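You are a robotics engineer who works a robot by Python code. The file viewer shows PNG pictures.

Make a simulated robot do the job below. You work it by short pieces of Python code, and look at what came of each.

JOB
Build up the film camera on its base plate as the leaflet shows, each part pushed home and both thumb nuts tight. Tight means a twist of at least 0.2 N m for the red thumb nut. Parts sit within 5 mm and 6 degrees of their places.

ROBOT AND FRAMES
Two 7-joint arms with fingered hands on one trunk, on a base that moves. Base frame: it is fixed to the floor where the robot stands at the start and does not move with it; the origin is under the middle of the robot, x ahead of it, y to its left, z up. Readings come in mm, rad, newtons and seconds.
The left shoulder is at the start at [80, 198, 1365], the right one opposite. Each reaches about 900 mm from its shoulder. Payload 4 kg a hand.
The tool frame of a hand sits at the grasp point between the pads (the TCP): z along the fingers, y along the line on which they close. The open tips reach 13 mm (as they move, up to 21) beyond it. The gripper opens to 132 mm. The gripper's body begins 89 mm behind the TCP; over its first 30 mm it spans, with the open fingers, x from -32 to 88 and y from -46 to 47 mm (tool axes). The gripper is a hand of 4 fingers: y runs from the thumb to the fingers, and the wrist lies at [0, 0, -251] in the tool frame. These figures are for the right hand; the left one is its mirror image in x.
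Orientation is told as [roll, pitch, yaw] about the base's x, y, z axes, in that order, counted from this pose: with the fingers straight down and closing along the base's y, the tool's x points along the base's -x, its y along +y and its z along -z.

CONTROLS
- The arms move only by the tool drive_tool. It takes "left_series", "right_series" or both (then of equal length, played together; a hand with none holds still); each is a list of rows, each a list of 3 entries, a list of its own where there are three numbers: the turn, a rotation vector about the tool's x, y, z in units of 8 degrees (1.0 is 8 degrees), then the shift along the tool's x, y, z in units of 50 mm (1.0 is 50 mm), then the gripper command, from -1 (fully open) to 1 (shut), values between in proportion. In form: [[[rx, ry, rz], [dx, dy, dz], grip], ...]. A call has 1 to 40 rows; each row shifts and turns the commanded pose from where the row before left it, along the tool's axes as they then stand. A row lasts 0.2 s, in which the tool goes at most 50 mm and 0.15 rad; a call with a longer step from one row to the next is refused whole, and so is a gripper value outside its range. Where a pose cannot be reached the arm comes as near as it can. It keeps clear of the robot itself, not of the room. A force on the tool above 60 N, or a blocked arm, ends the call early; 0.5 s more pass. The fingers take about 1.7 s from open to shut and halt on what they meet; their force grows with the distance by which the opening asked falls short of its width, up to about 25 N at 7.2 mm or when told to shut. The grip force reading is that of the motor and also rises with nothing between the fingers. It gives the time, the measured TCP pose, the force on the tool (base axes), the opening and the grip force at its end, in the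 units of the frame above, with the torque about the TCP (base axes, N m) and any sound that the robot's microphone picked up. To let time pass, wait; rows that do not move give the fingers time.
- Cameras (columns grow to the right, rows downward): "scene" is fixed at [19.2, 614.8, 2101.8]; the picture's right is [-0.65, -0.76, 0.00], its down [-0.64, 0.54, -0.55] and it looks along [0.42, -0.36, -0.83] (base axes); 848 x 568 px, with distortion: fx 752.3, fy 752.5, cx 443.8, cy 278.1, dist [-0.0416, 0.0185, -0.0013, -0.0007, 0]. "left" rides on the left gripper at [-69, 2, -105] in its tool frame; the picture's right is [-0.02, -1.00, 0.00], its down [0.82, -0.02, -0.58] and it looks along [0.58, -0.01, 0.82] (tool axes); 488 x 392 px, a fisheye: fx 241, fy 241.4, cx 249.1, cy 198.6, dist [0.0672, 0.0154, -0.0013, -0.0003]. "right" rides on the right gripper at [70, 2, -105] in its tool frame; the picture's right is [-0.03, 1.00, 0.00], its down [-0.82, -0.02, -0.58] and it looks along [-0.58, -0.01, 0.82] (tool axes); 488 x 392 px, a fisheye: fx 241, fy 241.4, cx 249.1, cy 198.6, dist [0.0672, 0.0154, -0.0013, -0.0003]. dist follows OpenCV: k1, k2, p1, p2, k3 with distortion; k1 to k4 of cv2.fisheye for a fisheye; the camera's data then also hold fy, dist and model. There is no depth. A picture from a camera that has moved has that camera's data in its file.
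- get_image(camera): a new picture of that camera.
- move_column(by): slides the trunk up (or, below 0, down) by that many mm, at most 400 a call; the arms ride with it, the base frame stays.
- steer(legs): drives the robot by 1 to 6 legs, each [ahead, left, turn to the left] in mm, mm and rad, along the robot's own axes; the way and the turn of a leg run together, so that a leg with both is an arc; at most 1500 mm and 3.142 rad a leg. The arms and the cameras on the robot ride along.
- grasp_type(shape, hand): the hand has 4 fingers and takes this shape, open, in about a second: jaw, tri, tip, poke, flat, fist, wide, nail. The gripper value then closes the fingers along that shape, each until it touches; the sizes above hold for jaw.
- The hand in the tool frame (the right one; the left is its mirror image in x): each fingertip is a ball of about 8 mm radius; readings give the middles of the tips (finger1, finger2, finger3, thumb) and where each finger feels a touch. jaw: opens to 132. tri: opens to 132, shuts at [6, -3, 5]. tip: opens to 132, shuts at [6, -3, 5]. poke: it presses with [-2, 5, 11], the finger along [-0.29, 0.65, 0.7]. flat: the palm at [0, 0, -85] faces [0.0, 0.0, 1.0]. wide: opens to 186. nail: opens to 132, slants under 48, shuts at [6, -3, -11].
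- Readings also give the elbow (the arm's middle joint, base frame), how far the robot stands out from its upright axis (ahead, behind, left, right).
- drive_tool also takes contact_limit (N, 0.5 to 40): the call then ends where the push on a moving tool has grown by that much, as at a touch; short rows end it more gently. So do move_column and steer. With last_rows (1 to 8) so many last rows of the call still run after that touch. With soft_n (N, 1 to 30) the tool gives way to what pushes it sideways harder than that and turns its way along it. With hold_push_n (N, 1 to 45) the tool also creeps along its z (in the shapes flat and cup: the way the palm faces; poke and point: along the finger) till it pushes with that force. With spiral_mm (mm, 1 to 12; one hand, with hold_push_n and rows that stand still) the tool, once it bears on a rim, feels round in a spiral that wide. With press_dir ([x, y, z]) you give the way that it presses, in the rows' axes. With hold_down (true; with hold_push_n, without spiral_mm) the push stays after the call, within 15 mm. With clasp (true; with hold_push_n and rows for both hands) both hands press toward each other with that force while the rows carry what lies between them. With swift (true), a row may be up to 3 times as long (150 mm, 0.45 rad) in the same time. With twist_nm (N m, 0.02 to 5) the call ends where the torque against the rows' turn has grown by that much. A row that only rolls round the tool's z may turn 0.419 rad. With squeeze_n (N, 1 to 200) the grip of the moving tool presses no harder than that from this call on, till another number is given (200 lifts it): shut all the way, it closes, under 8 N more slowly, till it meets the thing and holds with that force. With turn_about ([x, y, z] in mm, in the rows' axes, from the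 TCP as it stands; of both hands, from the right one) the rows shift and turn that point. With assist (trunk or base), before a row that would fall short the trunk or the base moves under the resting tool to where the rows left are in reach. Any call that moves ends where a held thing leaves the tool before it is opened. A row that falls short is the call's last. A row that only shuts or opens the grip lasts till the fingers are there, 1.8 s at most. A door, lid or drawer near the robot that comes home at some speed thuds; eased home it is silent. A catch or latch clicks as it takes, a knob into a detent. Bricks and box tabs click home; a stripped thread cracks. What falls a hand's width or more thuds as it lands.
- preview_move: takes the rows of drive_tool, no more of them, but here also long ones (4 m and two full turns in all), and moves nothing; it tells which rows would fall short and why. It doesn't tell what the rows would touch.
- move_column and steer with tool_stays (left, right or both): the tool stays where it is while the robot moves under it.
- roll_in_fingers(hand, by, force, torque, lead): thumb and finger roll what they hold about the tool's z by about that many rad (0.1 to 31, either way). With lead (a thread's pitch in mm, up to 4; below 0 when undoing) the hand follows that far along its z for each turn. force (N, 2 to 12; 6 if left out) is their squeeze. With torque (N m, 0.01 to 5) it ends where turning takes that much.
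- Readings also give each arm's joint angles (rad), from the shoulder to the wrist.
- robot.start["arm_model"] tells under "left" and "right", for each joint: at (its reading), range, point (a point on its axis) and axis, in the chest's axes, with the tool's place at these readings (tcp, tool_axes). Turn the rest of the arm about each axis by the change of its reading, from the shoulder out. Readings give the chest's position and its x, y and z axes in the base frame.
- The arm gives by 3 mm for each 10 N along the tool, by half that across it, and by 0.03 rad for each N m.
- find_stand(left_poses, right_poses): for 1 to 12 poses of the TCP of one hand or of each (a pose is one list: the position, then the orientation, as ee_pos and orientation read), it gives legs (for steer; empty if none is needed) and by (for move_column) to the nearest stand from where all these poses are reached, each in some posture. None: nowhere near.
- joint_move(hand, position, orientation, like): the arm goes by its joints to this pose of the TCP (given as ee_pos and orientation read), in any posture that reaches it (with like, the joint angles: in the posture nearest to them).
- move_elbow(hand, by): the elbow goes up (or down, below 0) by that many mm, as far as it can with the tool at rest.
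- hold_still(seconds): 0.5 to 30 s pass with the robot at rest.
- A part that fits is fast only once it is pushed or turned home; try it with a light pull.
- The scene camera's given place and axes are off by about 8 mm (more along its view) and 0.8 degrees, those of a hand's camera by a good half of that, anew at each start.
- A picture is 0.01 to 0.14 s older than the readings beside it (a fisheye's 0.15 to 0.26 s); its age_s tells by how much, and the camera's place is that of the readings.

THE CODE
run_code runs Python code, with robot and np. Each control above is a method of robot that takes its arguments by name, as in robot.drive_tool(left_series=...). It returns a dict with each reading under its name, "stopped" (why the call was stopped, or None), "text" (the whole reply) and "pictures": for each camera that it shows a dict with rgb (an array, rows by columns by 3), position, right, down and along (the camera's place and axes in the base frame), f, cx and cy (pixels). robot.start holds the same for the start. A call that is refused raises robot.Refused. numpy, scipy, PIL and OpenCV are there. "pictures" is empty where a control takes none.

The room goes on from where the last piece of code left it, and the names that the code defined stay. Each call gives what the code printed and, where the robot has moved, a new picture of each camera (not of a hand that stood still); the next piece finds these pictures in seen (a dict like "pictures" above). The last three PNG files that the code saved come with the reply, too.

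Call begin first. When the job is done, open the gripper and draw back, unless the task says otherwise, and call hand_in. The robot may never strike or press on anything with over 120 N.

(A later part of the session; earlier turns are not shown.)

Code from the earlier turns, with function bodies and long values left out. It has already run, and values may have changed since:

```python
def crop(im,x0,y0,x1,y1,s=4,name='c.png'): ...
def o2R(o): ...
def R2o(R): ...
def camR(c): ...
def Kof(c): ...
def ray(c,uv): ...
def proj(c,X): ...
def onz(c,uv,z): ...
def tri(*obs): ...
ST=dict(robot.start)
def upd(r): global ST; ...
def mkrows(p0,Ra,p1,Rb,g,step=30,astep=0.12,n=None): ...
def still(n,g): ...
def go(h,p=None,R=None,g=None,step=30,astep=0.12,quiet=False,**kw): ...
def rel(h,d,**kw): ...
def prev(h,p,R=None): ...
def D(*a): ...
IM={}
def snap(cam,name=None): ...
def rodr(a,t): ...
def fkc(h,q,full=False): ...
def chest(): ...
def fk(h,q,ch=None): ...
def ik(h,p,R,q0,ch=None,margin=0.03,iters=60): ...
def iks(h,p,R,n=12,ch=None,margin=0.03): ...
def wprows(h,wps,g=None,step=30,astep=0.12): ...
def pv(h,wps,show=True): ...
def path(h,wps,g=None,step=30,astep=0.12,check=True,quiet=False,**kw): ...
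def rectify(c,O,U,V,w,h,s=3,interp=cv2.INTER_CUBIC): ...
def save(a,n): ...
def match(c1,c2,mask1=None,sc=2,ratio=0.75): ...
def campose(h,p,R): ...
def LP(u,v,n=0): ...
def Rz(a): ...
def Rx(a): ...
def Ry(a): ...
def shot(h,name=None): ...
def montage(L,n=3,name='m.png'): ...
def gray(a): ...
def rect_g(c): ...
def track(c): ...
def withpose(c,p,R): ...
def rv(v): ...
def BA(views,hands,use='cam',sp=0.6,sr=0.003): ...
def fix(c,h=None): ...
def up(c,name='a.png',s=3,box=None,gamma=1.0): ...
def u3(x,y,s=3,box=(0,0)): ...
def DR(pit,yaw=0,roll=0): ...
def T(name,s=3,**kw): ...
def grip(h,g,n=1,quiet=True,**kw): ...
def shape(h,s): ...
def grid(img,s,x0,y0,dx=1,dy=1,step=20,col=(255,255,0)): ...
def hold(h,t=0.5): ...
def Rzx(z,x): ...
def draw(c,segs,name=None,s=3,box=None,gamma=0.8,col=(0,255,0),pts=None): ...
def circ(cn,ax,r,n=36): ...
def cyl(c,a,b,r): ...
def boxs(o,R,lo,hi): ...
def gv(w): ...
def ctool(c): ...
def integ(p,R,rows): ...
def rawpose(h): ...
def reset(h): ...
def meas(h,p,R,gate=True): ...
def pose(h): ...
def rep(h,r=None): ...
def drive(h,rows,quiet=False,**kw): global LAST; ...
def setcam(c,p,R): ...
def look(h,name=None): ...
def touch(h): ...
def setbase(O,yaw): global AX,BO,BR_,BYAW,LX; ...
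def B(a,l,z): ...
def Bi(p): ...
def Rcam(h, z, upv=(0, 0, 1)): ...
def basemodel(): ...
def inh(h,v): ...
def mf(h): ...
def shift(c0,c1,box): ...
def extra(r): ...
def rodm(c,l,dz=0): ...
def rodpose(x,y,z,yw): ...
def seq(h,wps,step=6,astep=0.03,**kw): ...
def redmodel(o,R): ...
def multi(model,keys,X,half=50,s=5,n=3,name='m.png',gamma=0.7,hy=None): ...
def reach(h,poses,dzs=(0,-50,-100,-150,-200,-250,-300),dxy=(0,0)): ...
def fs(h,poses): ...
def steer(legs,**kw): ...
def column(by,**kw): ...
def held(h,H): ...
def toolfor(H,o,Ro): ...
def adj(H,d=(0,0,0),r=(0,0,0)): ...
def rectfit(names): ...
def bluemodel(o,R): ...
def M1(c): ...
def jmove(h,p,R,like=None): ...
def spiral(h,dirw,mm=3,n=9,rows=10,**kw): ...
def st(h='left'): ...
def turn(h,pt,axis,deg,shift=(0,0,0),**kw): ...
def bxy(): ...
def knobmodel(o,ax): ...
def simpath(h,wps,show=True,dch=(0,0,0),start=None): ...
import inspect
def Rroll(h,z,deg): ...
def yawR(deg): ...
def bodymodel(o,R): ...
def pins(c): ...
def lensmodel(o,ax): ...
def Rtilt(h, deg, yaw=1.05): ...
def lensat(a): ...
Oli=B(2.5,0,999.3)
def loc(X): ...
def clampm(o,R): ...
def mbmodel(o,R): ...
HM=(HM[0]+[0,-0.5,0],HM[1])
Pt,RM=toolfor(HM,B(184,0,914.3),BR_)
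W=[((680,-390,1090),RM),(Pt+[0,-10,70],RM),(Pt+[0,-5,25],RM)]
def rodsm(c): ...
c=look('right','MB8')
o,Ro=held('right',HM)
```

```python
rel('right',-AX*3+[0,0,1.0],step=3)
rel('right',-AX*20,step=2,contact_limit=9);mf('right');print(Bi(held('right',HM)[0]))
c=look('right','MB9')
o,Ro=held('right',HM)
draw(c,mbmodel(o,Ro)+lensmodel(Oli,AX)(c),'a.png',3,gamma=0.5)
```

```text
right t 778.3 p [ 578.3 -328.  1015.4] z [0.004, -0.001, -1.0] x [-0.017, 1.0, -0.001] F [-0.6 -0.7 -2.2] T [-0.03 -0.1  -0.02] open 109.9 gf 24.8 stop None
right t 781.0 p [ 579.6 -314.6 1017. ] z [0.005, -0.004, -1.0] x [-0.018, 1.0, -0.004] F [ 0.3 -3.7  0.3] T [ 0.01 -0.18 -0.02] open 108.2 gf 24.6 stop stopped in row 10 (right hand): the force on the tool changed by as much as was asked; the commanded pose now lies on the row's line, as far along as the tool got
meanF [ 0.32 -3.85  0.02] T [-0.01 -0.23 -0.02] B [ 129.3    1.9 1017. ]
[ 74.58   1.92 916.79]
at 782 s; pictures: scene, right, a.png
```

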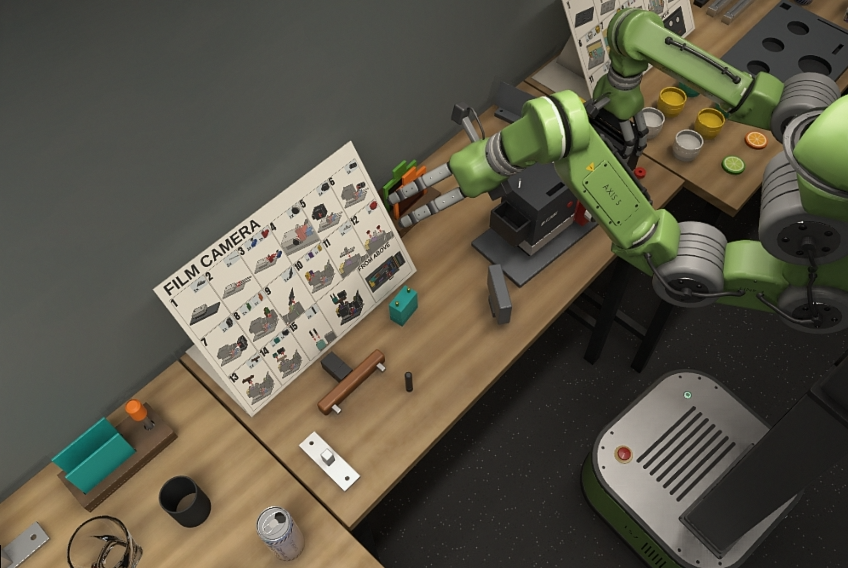

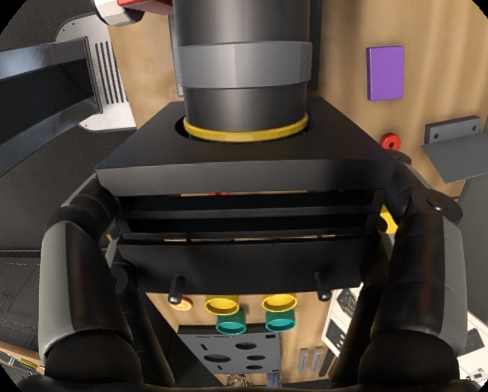

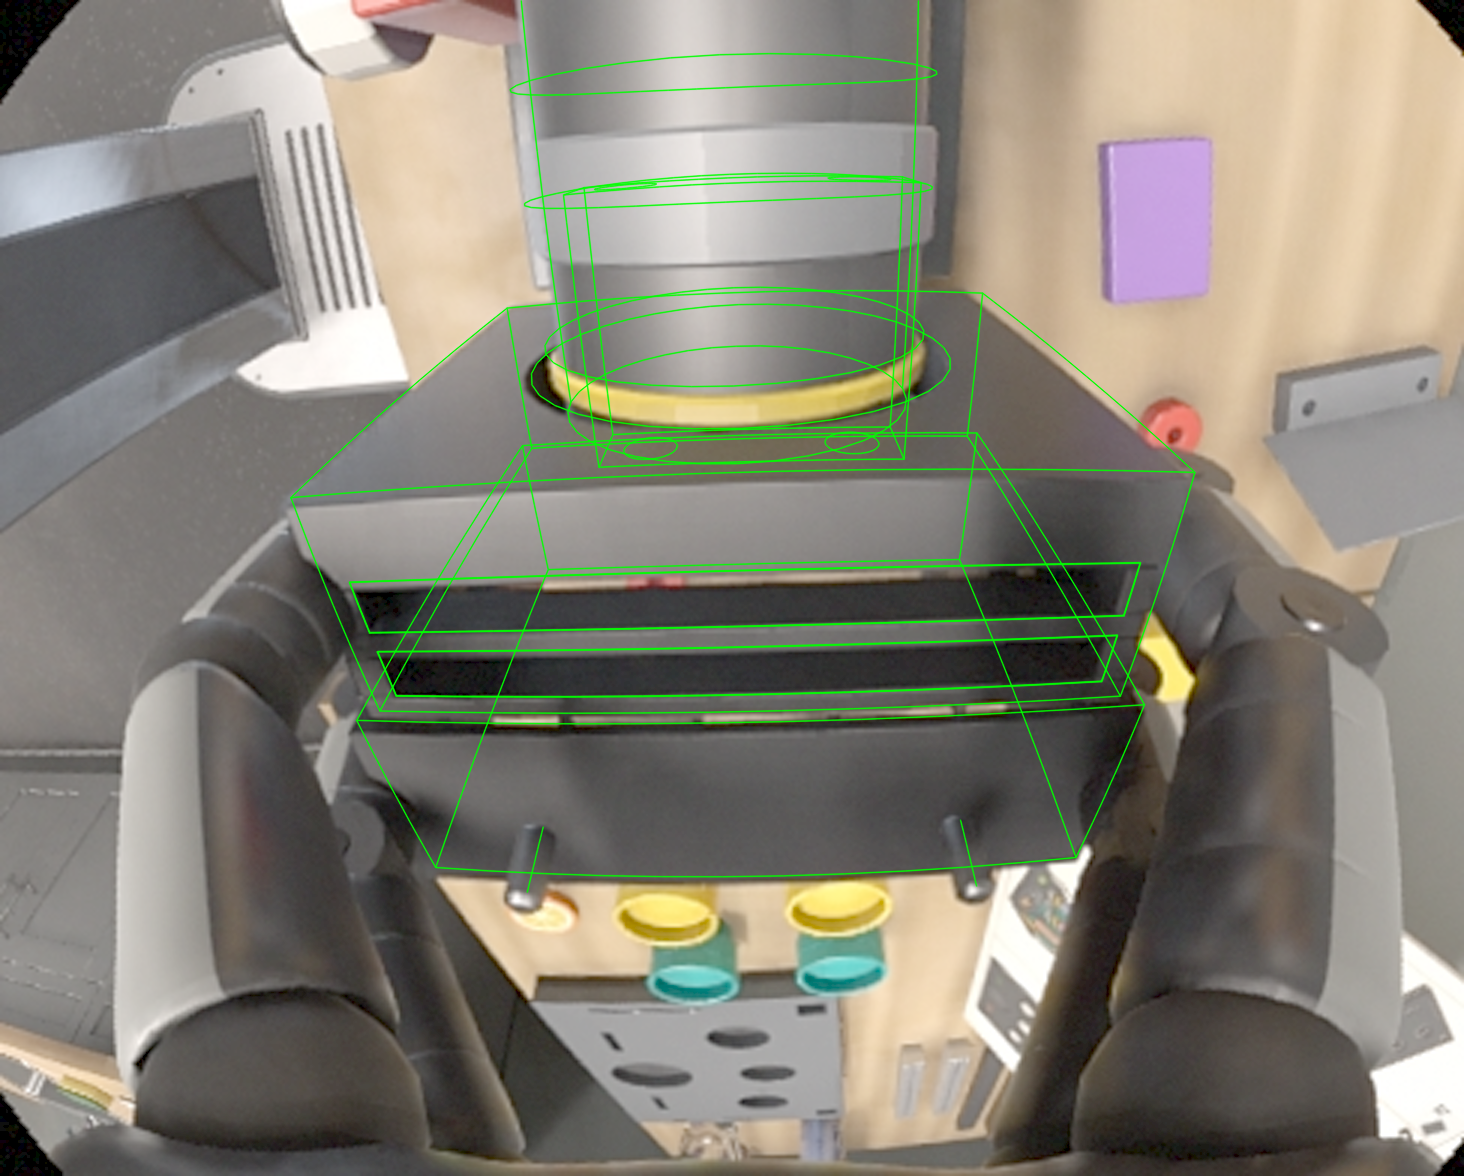

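```python
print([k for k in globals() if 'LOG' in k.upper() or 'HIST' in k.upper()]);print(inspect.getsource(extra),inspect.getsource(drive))
for d in (-2.5,-2.5,-2.5):
    rel('right',AX*d,step=1.5,quiet=True);F=mf('right');print('    ',Bi(held('right',HM)[0]))
    if F[1]<-13: break
c=look('right')
o,Ro=held('right',HM)
draw(c,mbmodel(o,Ro)+lensmodel(Oli,AX)(c),'a.png',3,gamma=0.5)
```

```text
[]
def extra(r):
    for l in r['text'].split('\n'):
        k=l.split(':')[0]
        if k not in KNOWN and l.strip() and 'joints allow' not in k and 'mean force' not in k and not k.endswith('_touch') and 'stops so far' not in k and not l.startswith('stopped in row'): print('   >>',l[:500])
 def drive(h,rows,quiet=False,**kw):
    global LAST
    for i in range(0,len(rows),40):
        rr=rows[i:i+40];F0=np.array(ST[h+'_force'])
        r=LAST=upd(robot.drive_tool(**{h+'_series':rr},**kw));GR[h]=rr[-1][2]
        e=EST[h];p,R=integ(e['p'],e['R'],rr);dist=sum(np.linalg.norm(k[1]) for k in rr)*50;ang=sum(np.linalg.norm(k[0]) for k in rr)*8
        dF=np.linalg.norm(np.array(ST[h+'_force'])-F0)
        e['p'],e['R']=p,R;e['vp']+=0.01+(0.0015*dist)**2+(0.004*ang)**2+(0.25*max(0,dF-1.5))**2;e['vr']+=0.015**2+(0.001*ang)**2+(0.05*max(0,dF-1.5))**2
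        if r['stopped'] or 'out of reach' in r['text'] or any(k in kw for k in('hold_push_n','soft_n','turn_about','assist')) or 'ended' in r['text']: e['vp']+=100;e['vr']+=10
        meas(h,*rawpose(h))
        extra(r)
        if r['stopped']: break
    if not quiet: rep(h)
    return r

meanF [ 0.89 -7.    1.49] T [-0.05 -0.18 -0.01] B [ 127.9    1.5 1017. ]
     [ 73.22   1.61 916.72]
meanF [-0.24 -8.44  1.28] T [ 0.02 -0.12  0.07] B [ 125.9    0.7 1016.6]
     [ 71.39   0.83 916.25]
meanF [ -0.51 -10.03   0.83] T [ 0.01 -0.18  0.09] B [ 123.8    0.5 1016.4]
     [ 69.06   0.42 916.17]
at 786 s; pictures: scene, right, a.png
```

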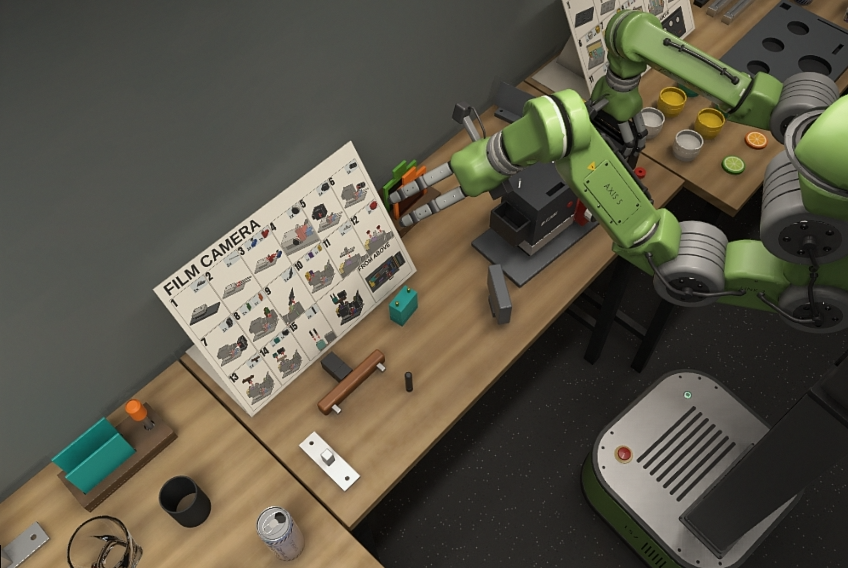

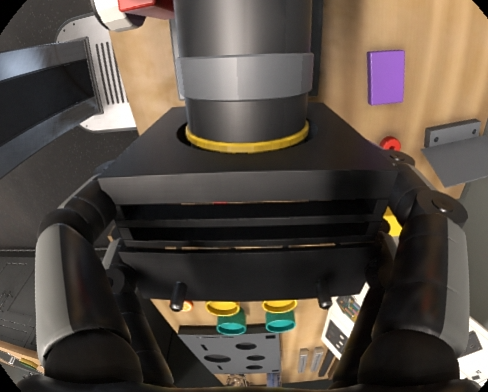

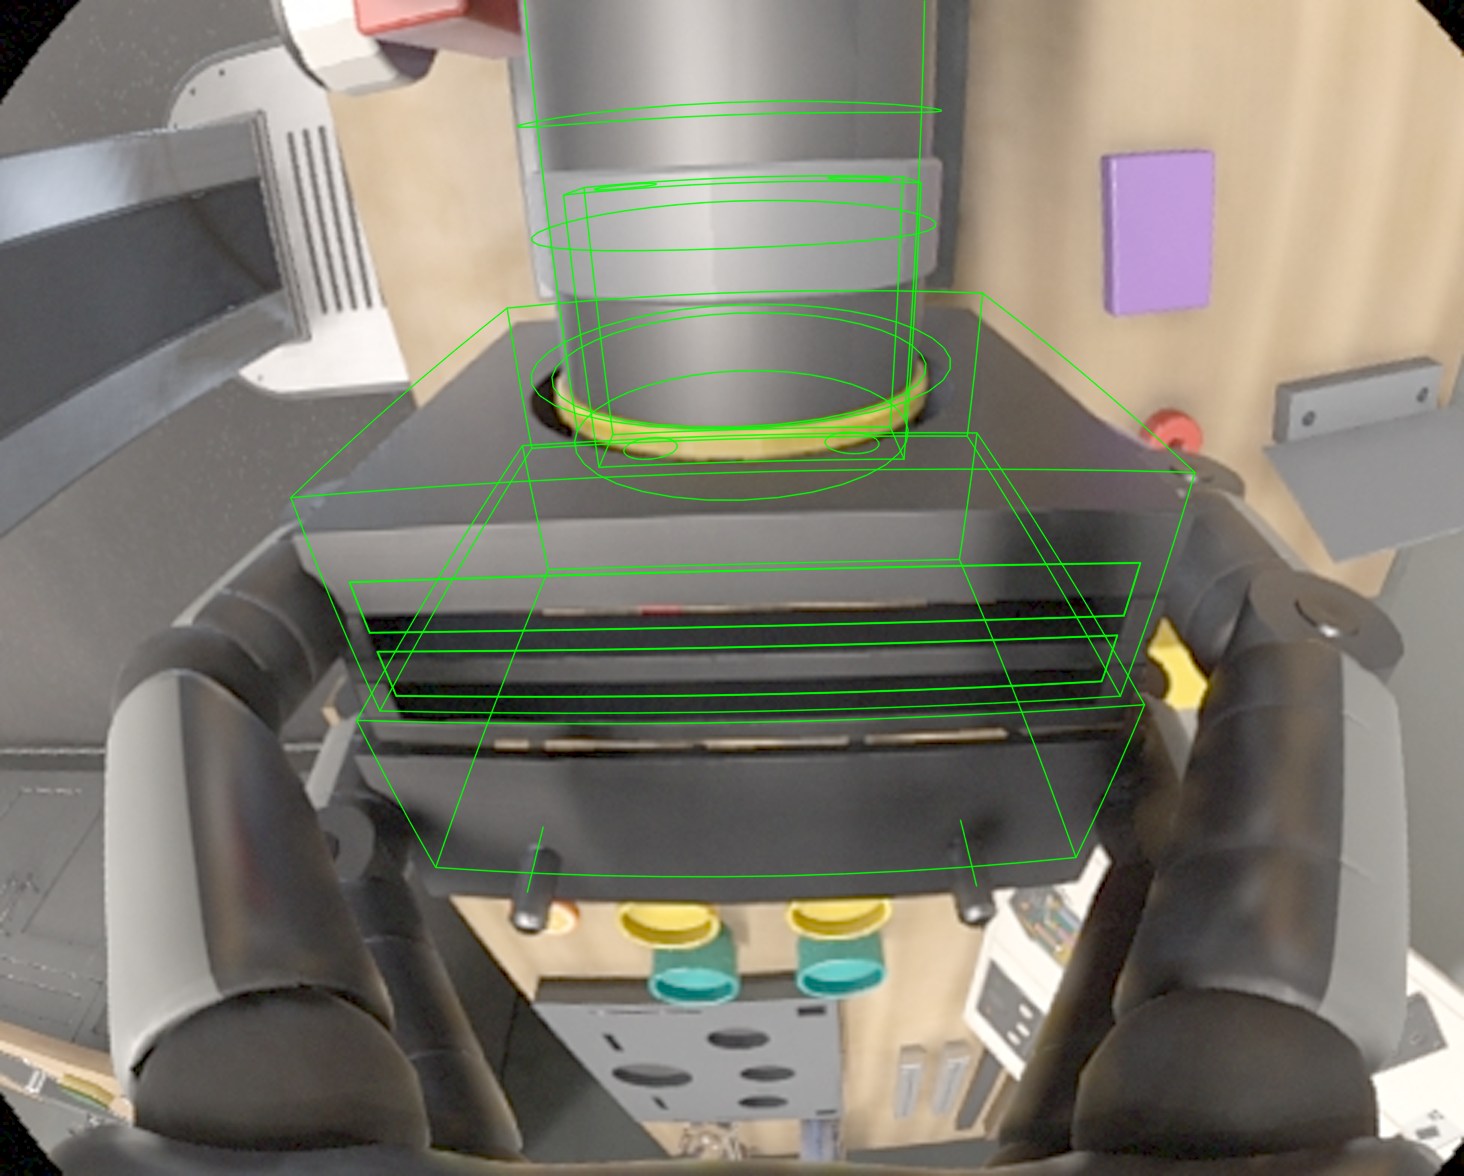

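```python
rel('right',AX*3,step=1.5,quiet=True);F=mf('right')
grip('right',-1);grip('right',-1,2);mf('right')
rel('right',[0,0,85],step=12,contact_limit=6)
c=look('right','MB10')
Omi=B(76,0,914.6)
draw(c,mbmodel(Omi,BR_)+lensmodel(Oli,AX)(c),'a.png',3,gamma=0.5)
```

```text
meanF [ 0.5  -6.22 -0.77] T [-0.02 -0.17  0.03] B [ 126.3    0.6 1015.9]
meanF [ 0.18 -0.23  0.02] T [0.01 0.   0.01] B [ 124.9   -0.3 1016. ]
right t 794.6 p [ 577.6 -309.8 1101. ] z [0.004, -0.009, -1.0] x [-0.022, 1.0, -0.009] F [ 0.9  0.2 -0.1] T [ 0.02  0.02 -0.03] open 130.8 gf 0.0 stop None
at 795 s; pictures: scene, right, a.png
```

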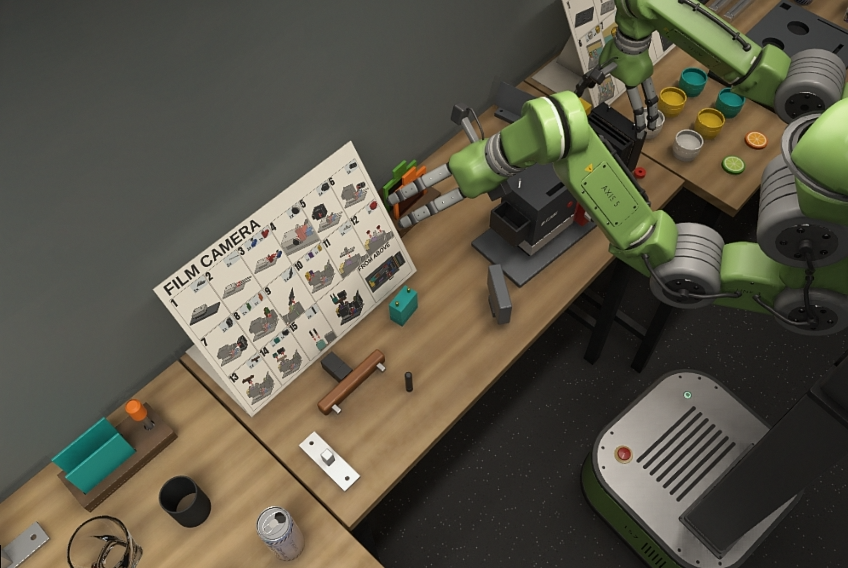

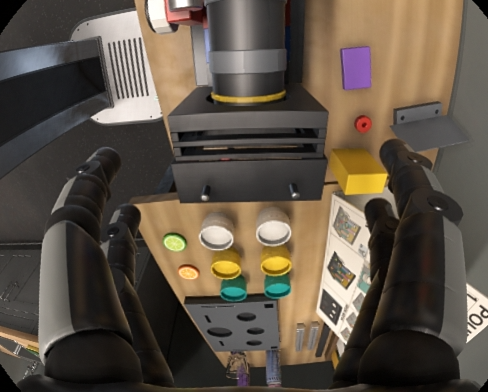

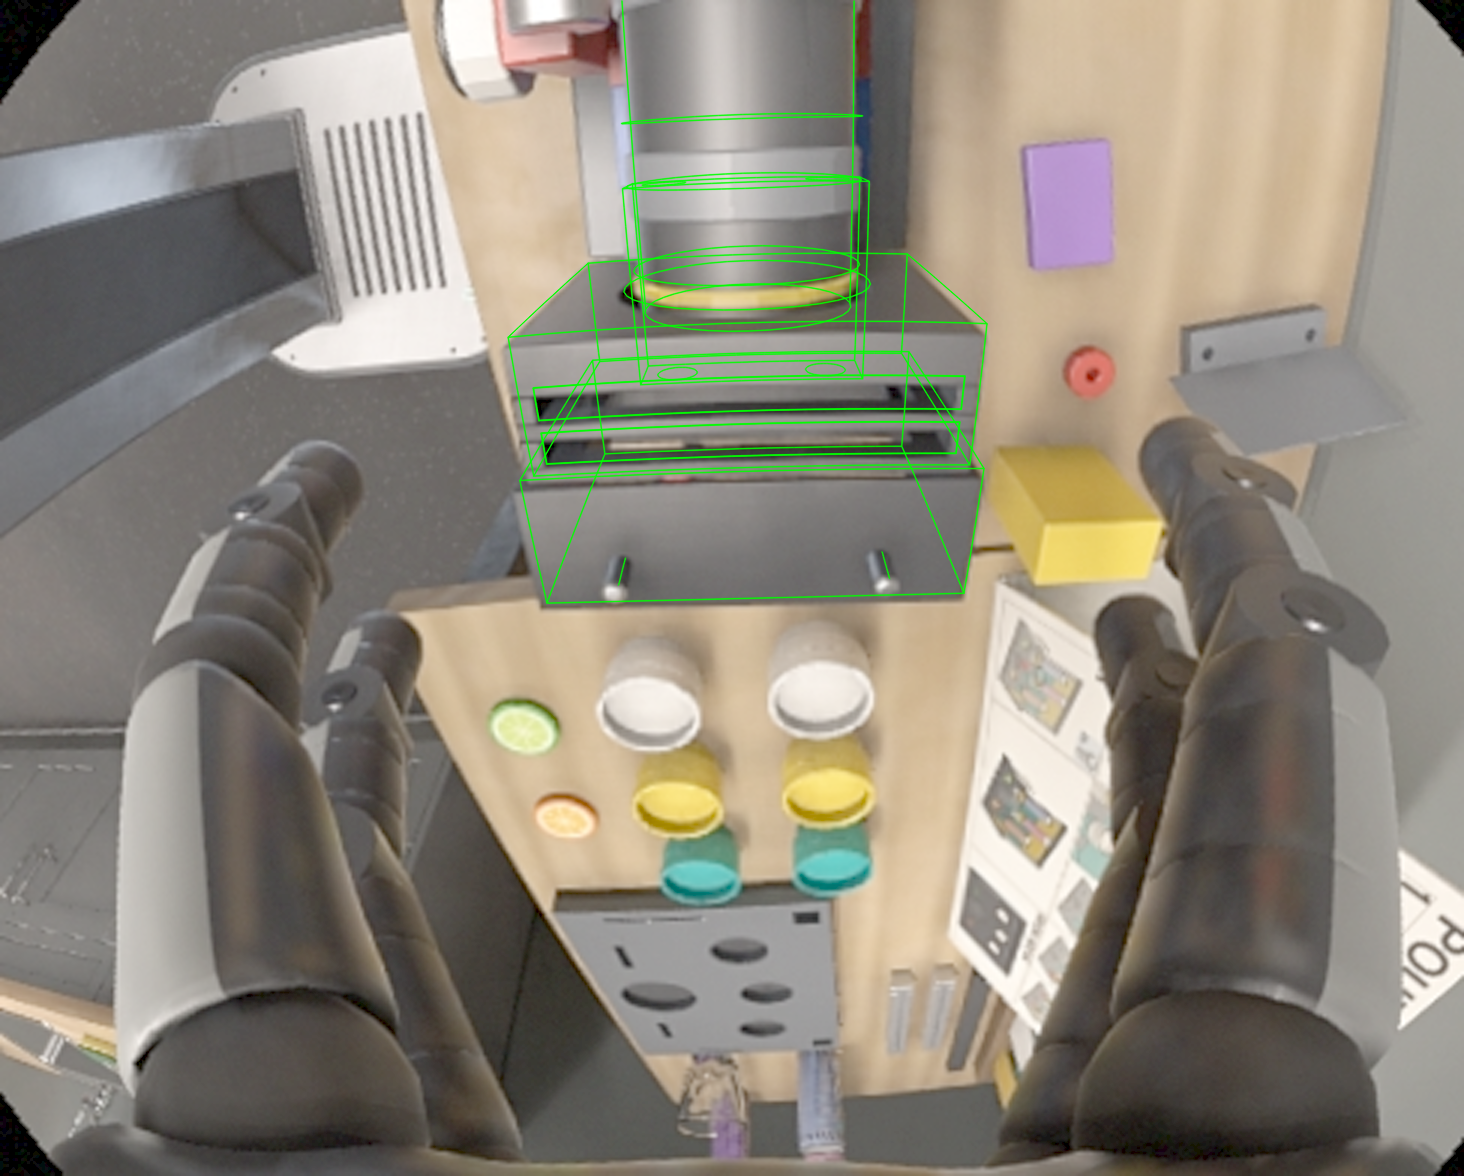

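```python
path('right',[((690,-310,1105),D(0,0,-89)),((735,-300,1030),D(0,0,-120))])
c=look('right','MB11')
multi(mbmodel(Omi,BR_)+redmodel(B(0.5,0,914.3),BR_)[:12]+basemodel(),[c],B(70,43,930),half=110,hy=80,s=5,n=1,gamma=0.55)
multi([],[c],B(70,43,930),half=110,hy=80,s=5,n=1,gamma=0.55,name='b.png')
ch,C=chest()
def feas(h,base,chz,poses):
    o=[]
    for p,R in poses:
        Q=[q for q in iks(h,p,R,8,(np.array([base[0],base[1],chz],float),np.eye(3)),margin=0.06) if q[5]<0];o.append(len(Q))
    return o
for base in [(60,-300),(0,-100),(0,60),(60,60),(165,60),(200,60)]:
    for chz in (1425,1380):
        print(base,chz,feas('right',base,chz,[(B(96,0,1175),D(0,0,-89)),(B(96,0,1060),D(0,0,-89)),((794,26,980),D(0,0,10)),((794,26,1090),D(0,0,10))]))
```

```text
right t 797.6 p [ 735.  -300.  1029.7] z [-0.005, 0.005, -1.0] x [0.504, 0.864, 0.002] F [ 0.4 -0.2  0.2] T [-0.02  0.04  0.  ] open 130.8 gf 0.1 stop None
(60, -300) 1425 [2, 3, 0, 0]
(60, -300) 1380 [3, 3, 0, 0]
(0, -100) 1425 [4, 5, 0, 0]
(0, -100) 1380 [4, 2, 0, 0]
(0, 60) 1425 [3, 2, 0, 0]
(0, 60) 1380 [3, 4, 0, 0]
(60, 60) 1425 [0, 4, 0, 0]
(60, 60) 1380 [0, 3, 0, 0]
(165, 60) 1425 [0, 3, 5, 4]
(165, 60) 1380 [0, 0, 3, 4]
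(200, 60) 1425 [0, 3, 3, 3]
(200, 60) 1380 [0, 0, 3, 4]
at 798 s; pictures: scene, right, m.png, b.png
```

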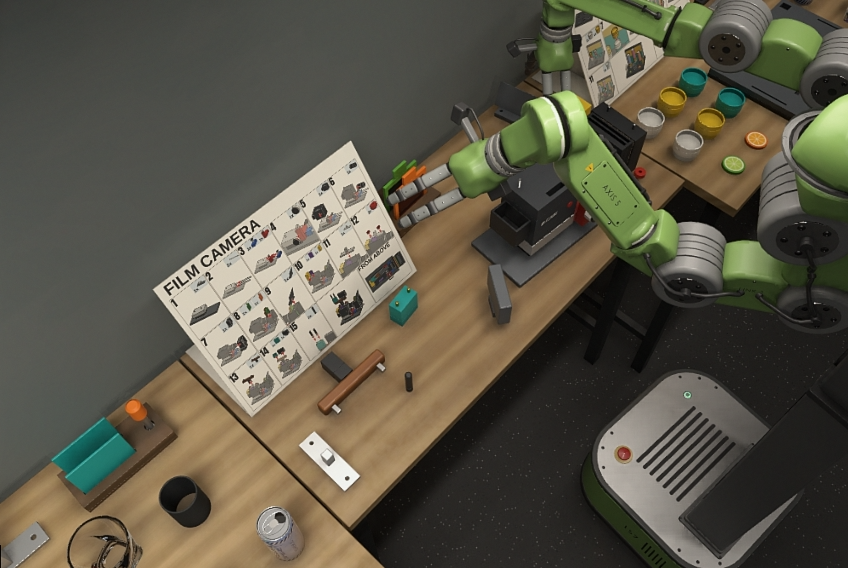

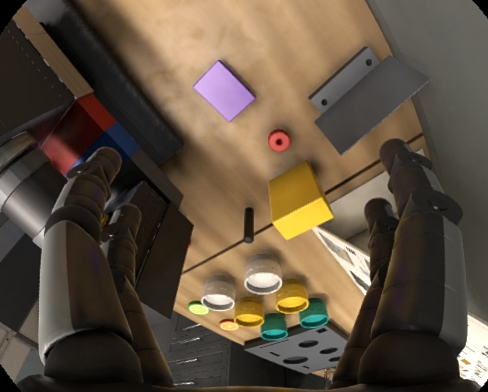

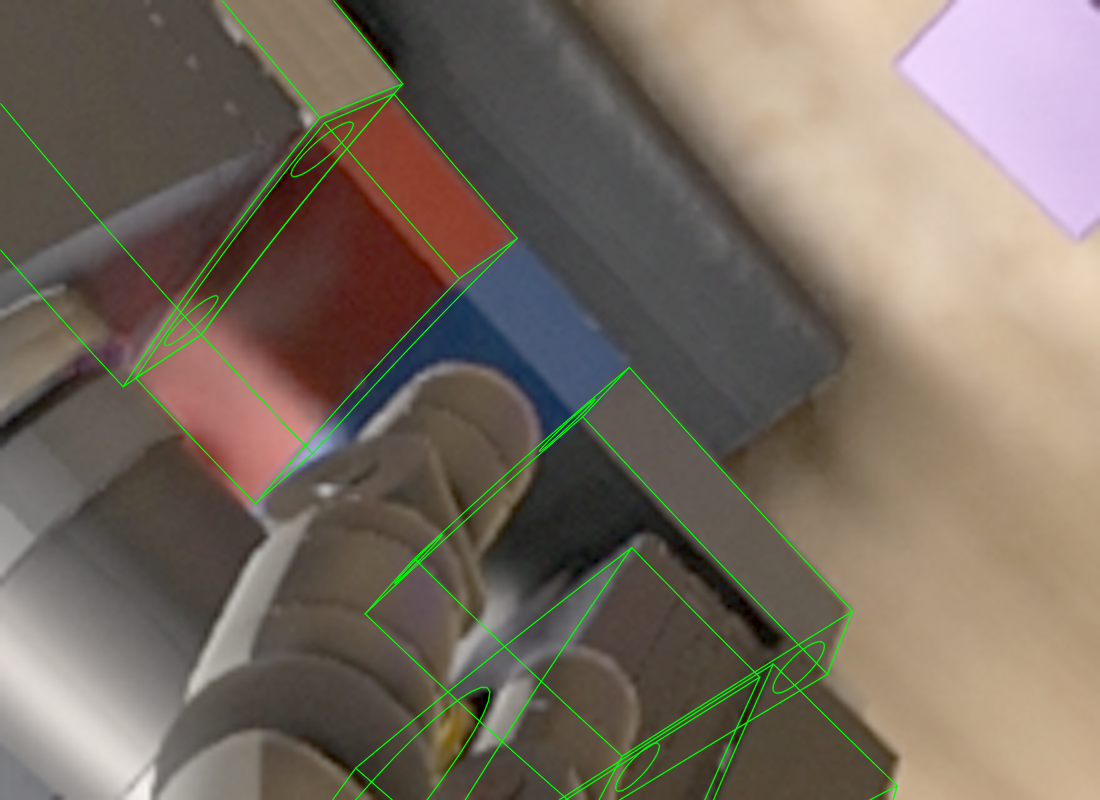

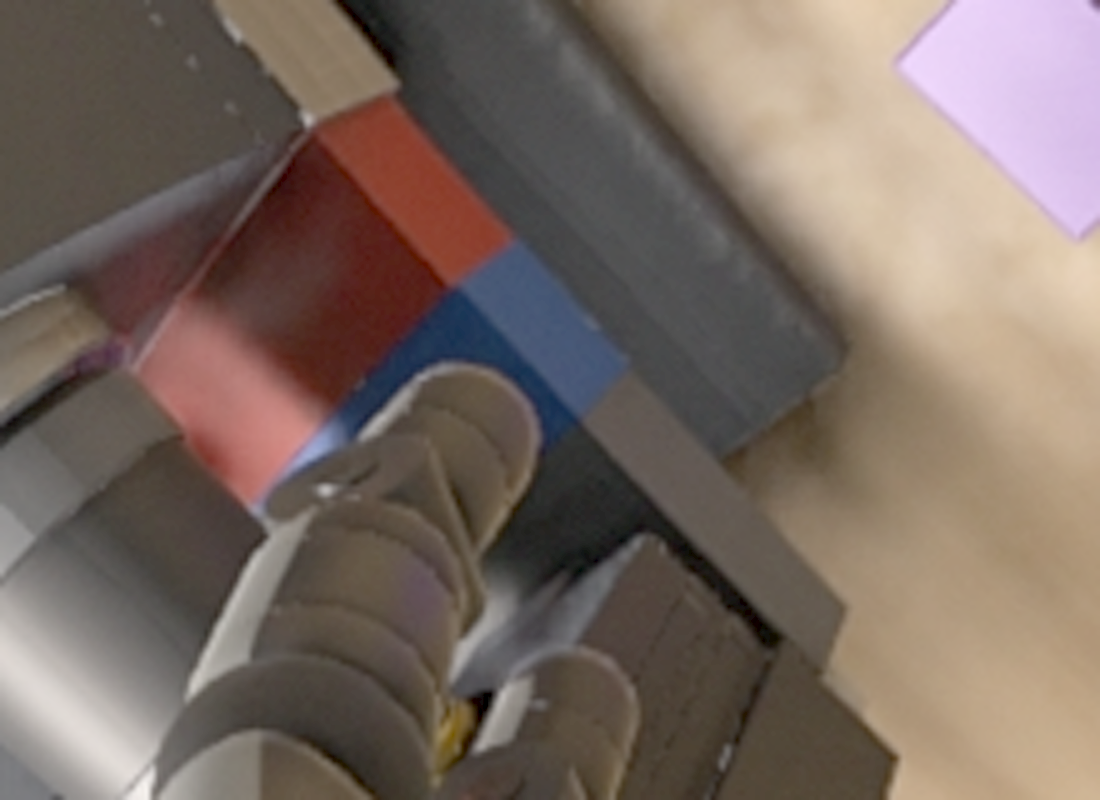

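```python
path('right',[((715,-310,1110),D(0,0,-100)),((610,-390,1125),D(0,0,-20))])
steer([[0,360,0],[105,0,0]])
print(ST['left_elbow'])
go('right',(745,20,1050),D(0,0,10))
c=look('right','F1');up(c,'a.png',3,gamma=0.7)
```

```text
right t 801.5 p [ 609.6 -390.  1124.3] z [0.003, -0.0, -1.0] x [-0.939, 0.343, -0.003] F [-0.8  0.5  0.1] T [0.   0.03 0.02] open 130.8 gf 0.1 stop None
base [170.1, 62.5, -0.018] chest [179.3, 60.1, 1410.9] stop None
left t 805.5 p [ 677.1  503.5 1228. ] z [0.56, 0.303, -0.771] x [-0.824, 0.108, -0.556] F [ 0.3 -0.5  1. ] T [ 0.02 -0.01  0.03] open 130.6 gf 0.0 stop None
right t 805.5 p [ 721.5  -33.4 1122.2] z [-0.004, -0.001, -1.0] x [-0.935, 0.354, 0.003] F [-0.5  0.8 -0.1] T [-0.03 -0.05  0.  ] open 130.8 gf 0.1 stop None
[332.3, 306.2, 1221.4]
right t 807.6 p [ 743.6   19.4 1050.3] z [0.0, -0.001, -1.0] x [-0.985, -0.175, -0.0] F [-0.8 -0.2 -0.1] T [-0.02  0.    0.01] open 130.8 gf 0.0 stop None
at 808 s; pictures: scene, right, left, a.png
```

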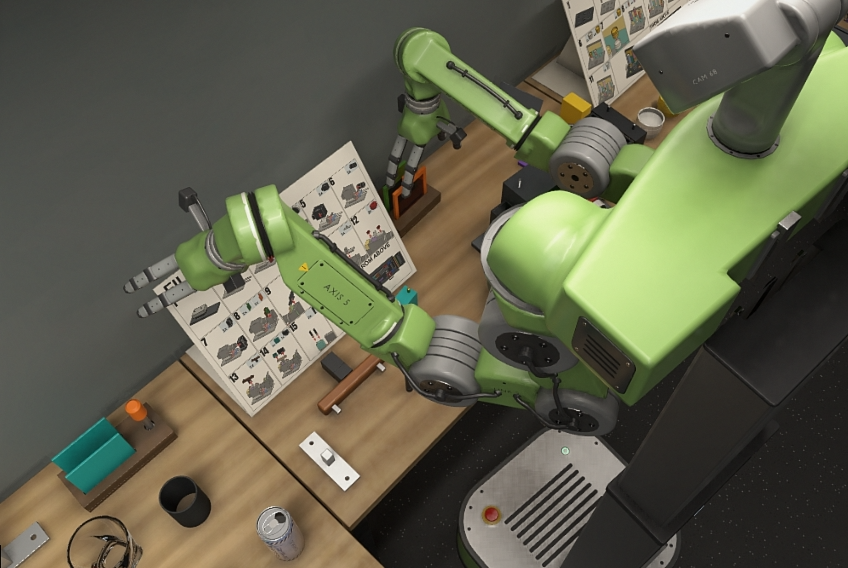

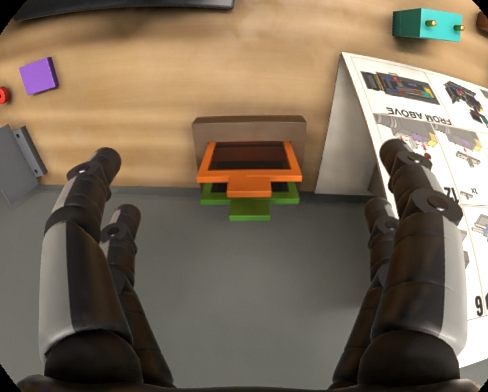

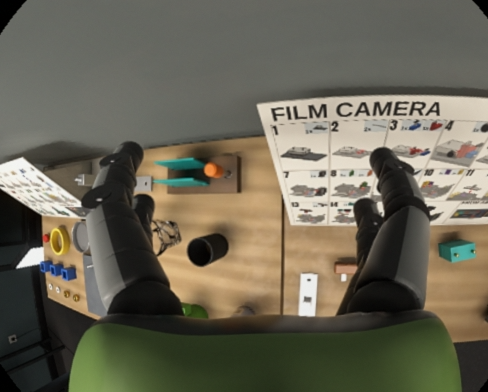

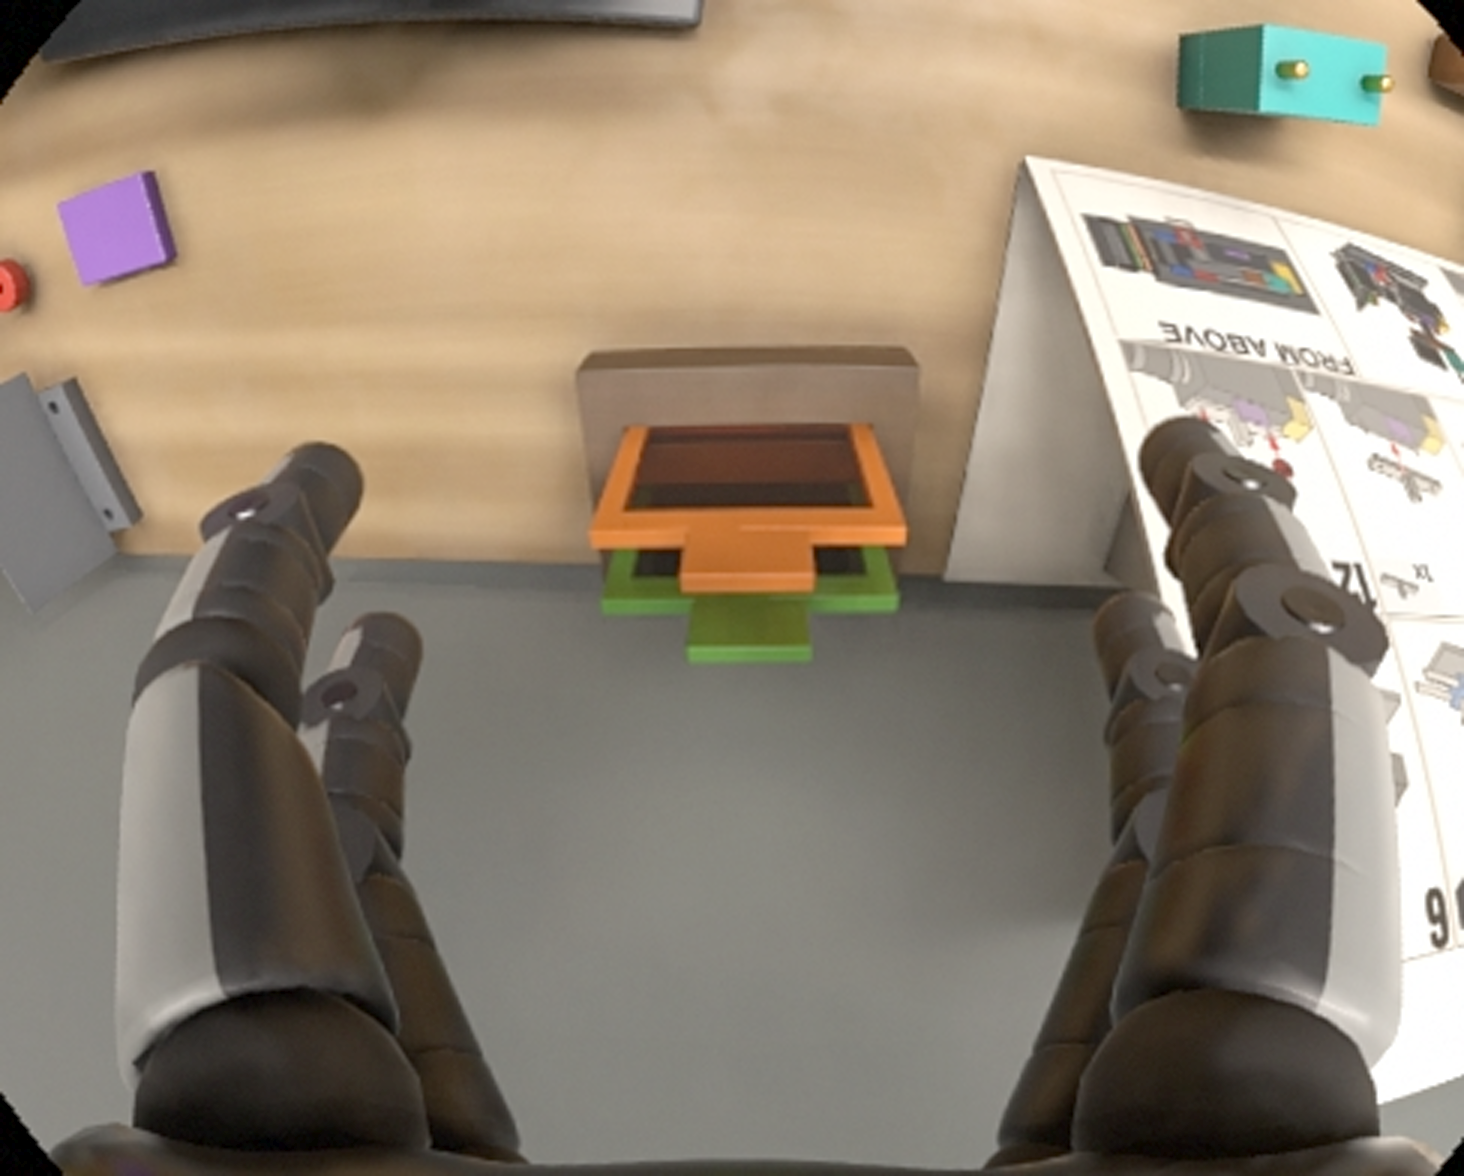

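```python
def filtmodel(o,R):
    # origin: middle of the tab's top; x = normal
    return boxs(o,R,(-3,-18,-23),(3,18,0))+boxs(o,R,(-3,-47,-23-FH),(3,47,-23))
FH=94
Oo=np.array([788.4,26.0,985]);Og=np.array([812.05,29.55,985]);Rf=Rz(10)
ks=['F1','LN1','LN3','LN4','LN6','S4']
multi(filtmodel(Oo,Rf)+filtmodel(Og,Rf),ks,Oo+[12,0,-45],half=65,s=4,n=3,gamma=0.7)
```

```text
at 808 s; pictures: m.png
```

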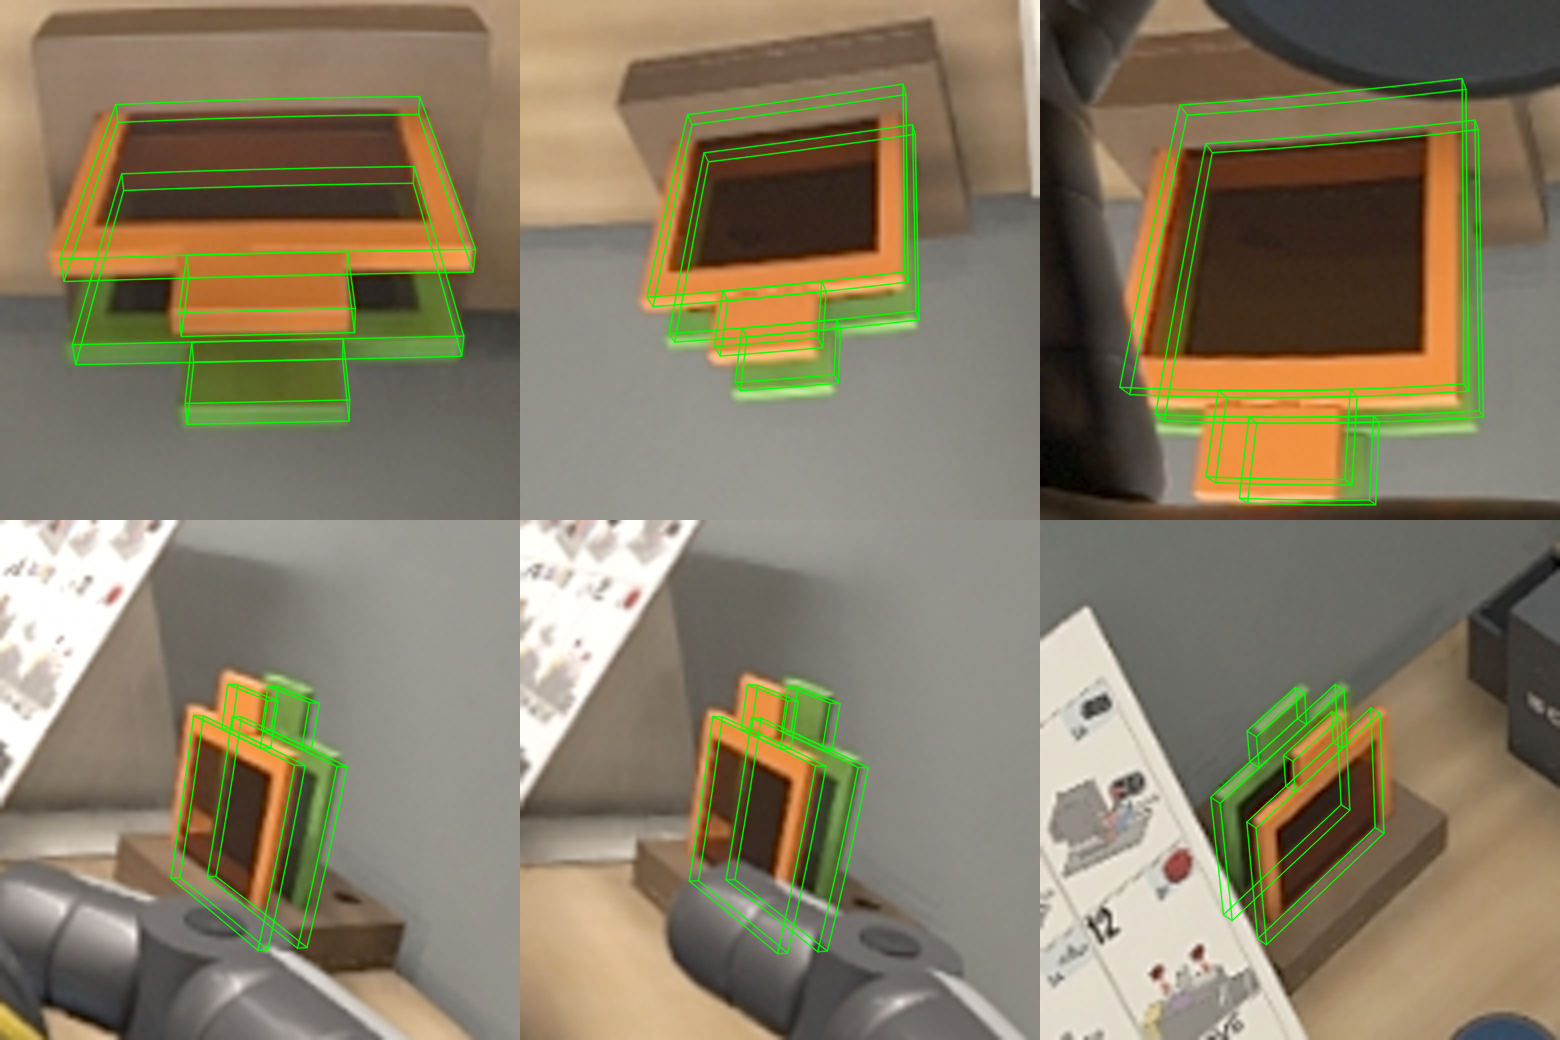

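```python
MI=[]
def multi(model,keys,X,half=50,s=5,n=3,name='m.png',gamma=0.7,hy=None):
    o=[];hy=hy or half;MI.clear()
    for i,k in enumerate(keys):
        c=IM[k] if isinstance(k,str) else k;u,v=np.round(proj(c,np.array(X,float))).astype(int);H_,W_=c['rgb'].shape[:2]
        u=int(np.clip(u,half,W_-half));v=int(np.clip(v,hy,H_-hy))
        o.append(draw(c,model(c) if callable(model) else model,None,s,(u-half,v-hy,u+half,v+hy),gamma))
        MI.append((c,u-half,v-hy,s,(i%n)*2*half*s,(i//n)*2*hy*s,2*half*s,2*hy*s))
    montage(o,n,name)
def mp(x,y):
    for c,u0,v0,s,X0,Y0,w,h in MI:
        if X0<=x<X0+w and Y0<=y<Y0+h: return c,u3(x-X0,y-Y0,s,(u0,v0))
def mt(*pts,name=''):
    X,e=tri(*[mp(*p) for p in pts]);print(name,np.round(X,1),'e',np.round(np.abs(e).max(),2));return X
def mz(p,z): c,uv=mp(*p);return onz(c,uv,z)
Oo=np.array([785,24,989.]);Og=np.array([808.5,28.5,989])
multi(filtmodel(Oo,Rf)+filtmodel(Og,Rf),ks,Oo+[12,0,-45],half=65,s=4,n=3,gamma=0.7)
```

```text
at 808 s; pictures: m.png
```

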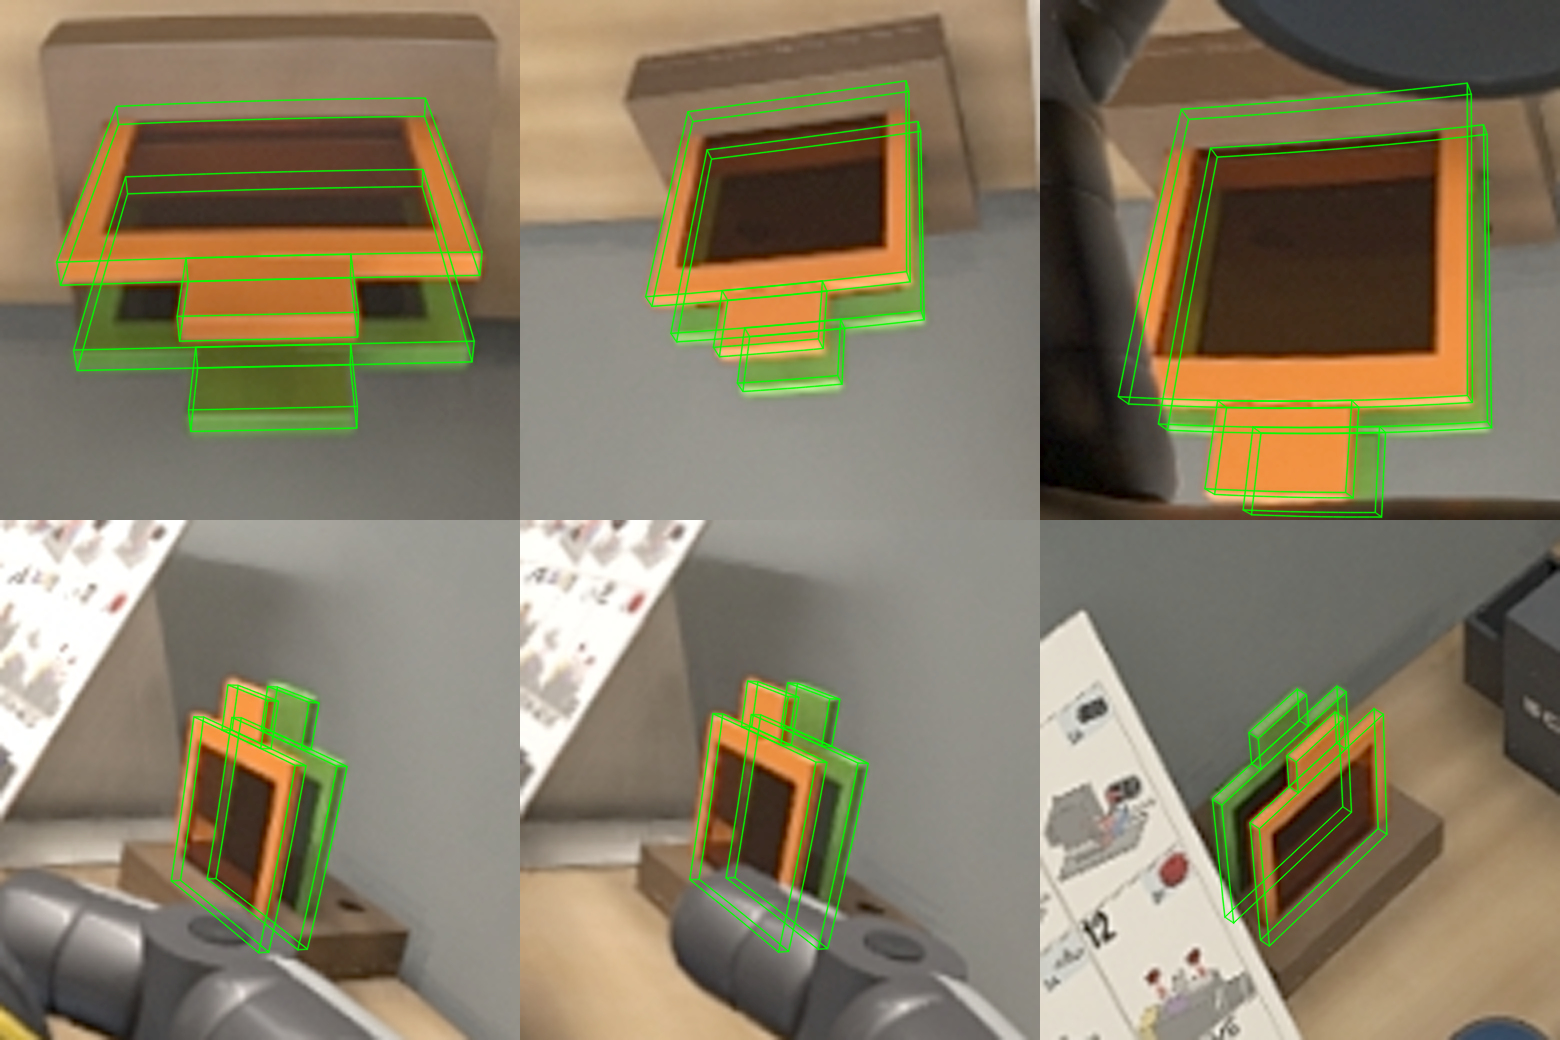

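```python
Oo=np.array([784.3,23.9,989.8]);Og=np.array([807.9,28.3,989.8])
Rg=D(0,0,10);Pg=Oo+Rg[:,0]*18+[0,0,-5.5]
go('right',Pg+[0,0,45],Rg,g=gv(56));grip('right',gv(56),2)
c0=look('right','F2')
go('right',Pg,Rg,step=8,contact_limit=3)
c=look('right','F3')
def tipsm(h): 
    p,R=pose(h);return [circ(p+R@np.array(t),R[:,0],8) for t in ST[h+'_fingertips']]
multi(filtmodel(Oo,Rf)+filtmodel(Og,Rf),[c0,c],Oo+[5,0,-25],half=110,hy=100,s=3,n=2,gamma=0.7)
print(ST['right_fingertips'])
```

```text
right t 809.0 p [ 766.3   21.1 1029.5] z [0.0, -0.0, -1.0] x [-0.985, -0.174, -0.0] F [ 0.   0.1 -0.2] T [ 0.02  0.01 -0.01] open 92.6 gf 0.1 stop None
right t 812.8 p [766.5  20.8 984.2] z [0.0, 0.0, -1.0] x [-0.985, -0.173, -0.0] F [ 0.1 -0.4  0. ] T [ 0.02  0.03 -0.01] open 55.4 gf 0.2 stop None
[[18.3, 36.1, 5.4], [-18.4, 35.8, 4.7], [-18.4, -35.9, 5.4], [18.0, -35.5, 5.9]]
at 813 s; pictures: scene, right, m.png
```

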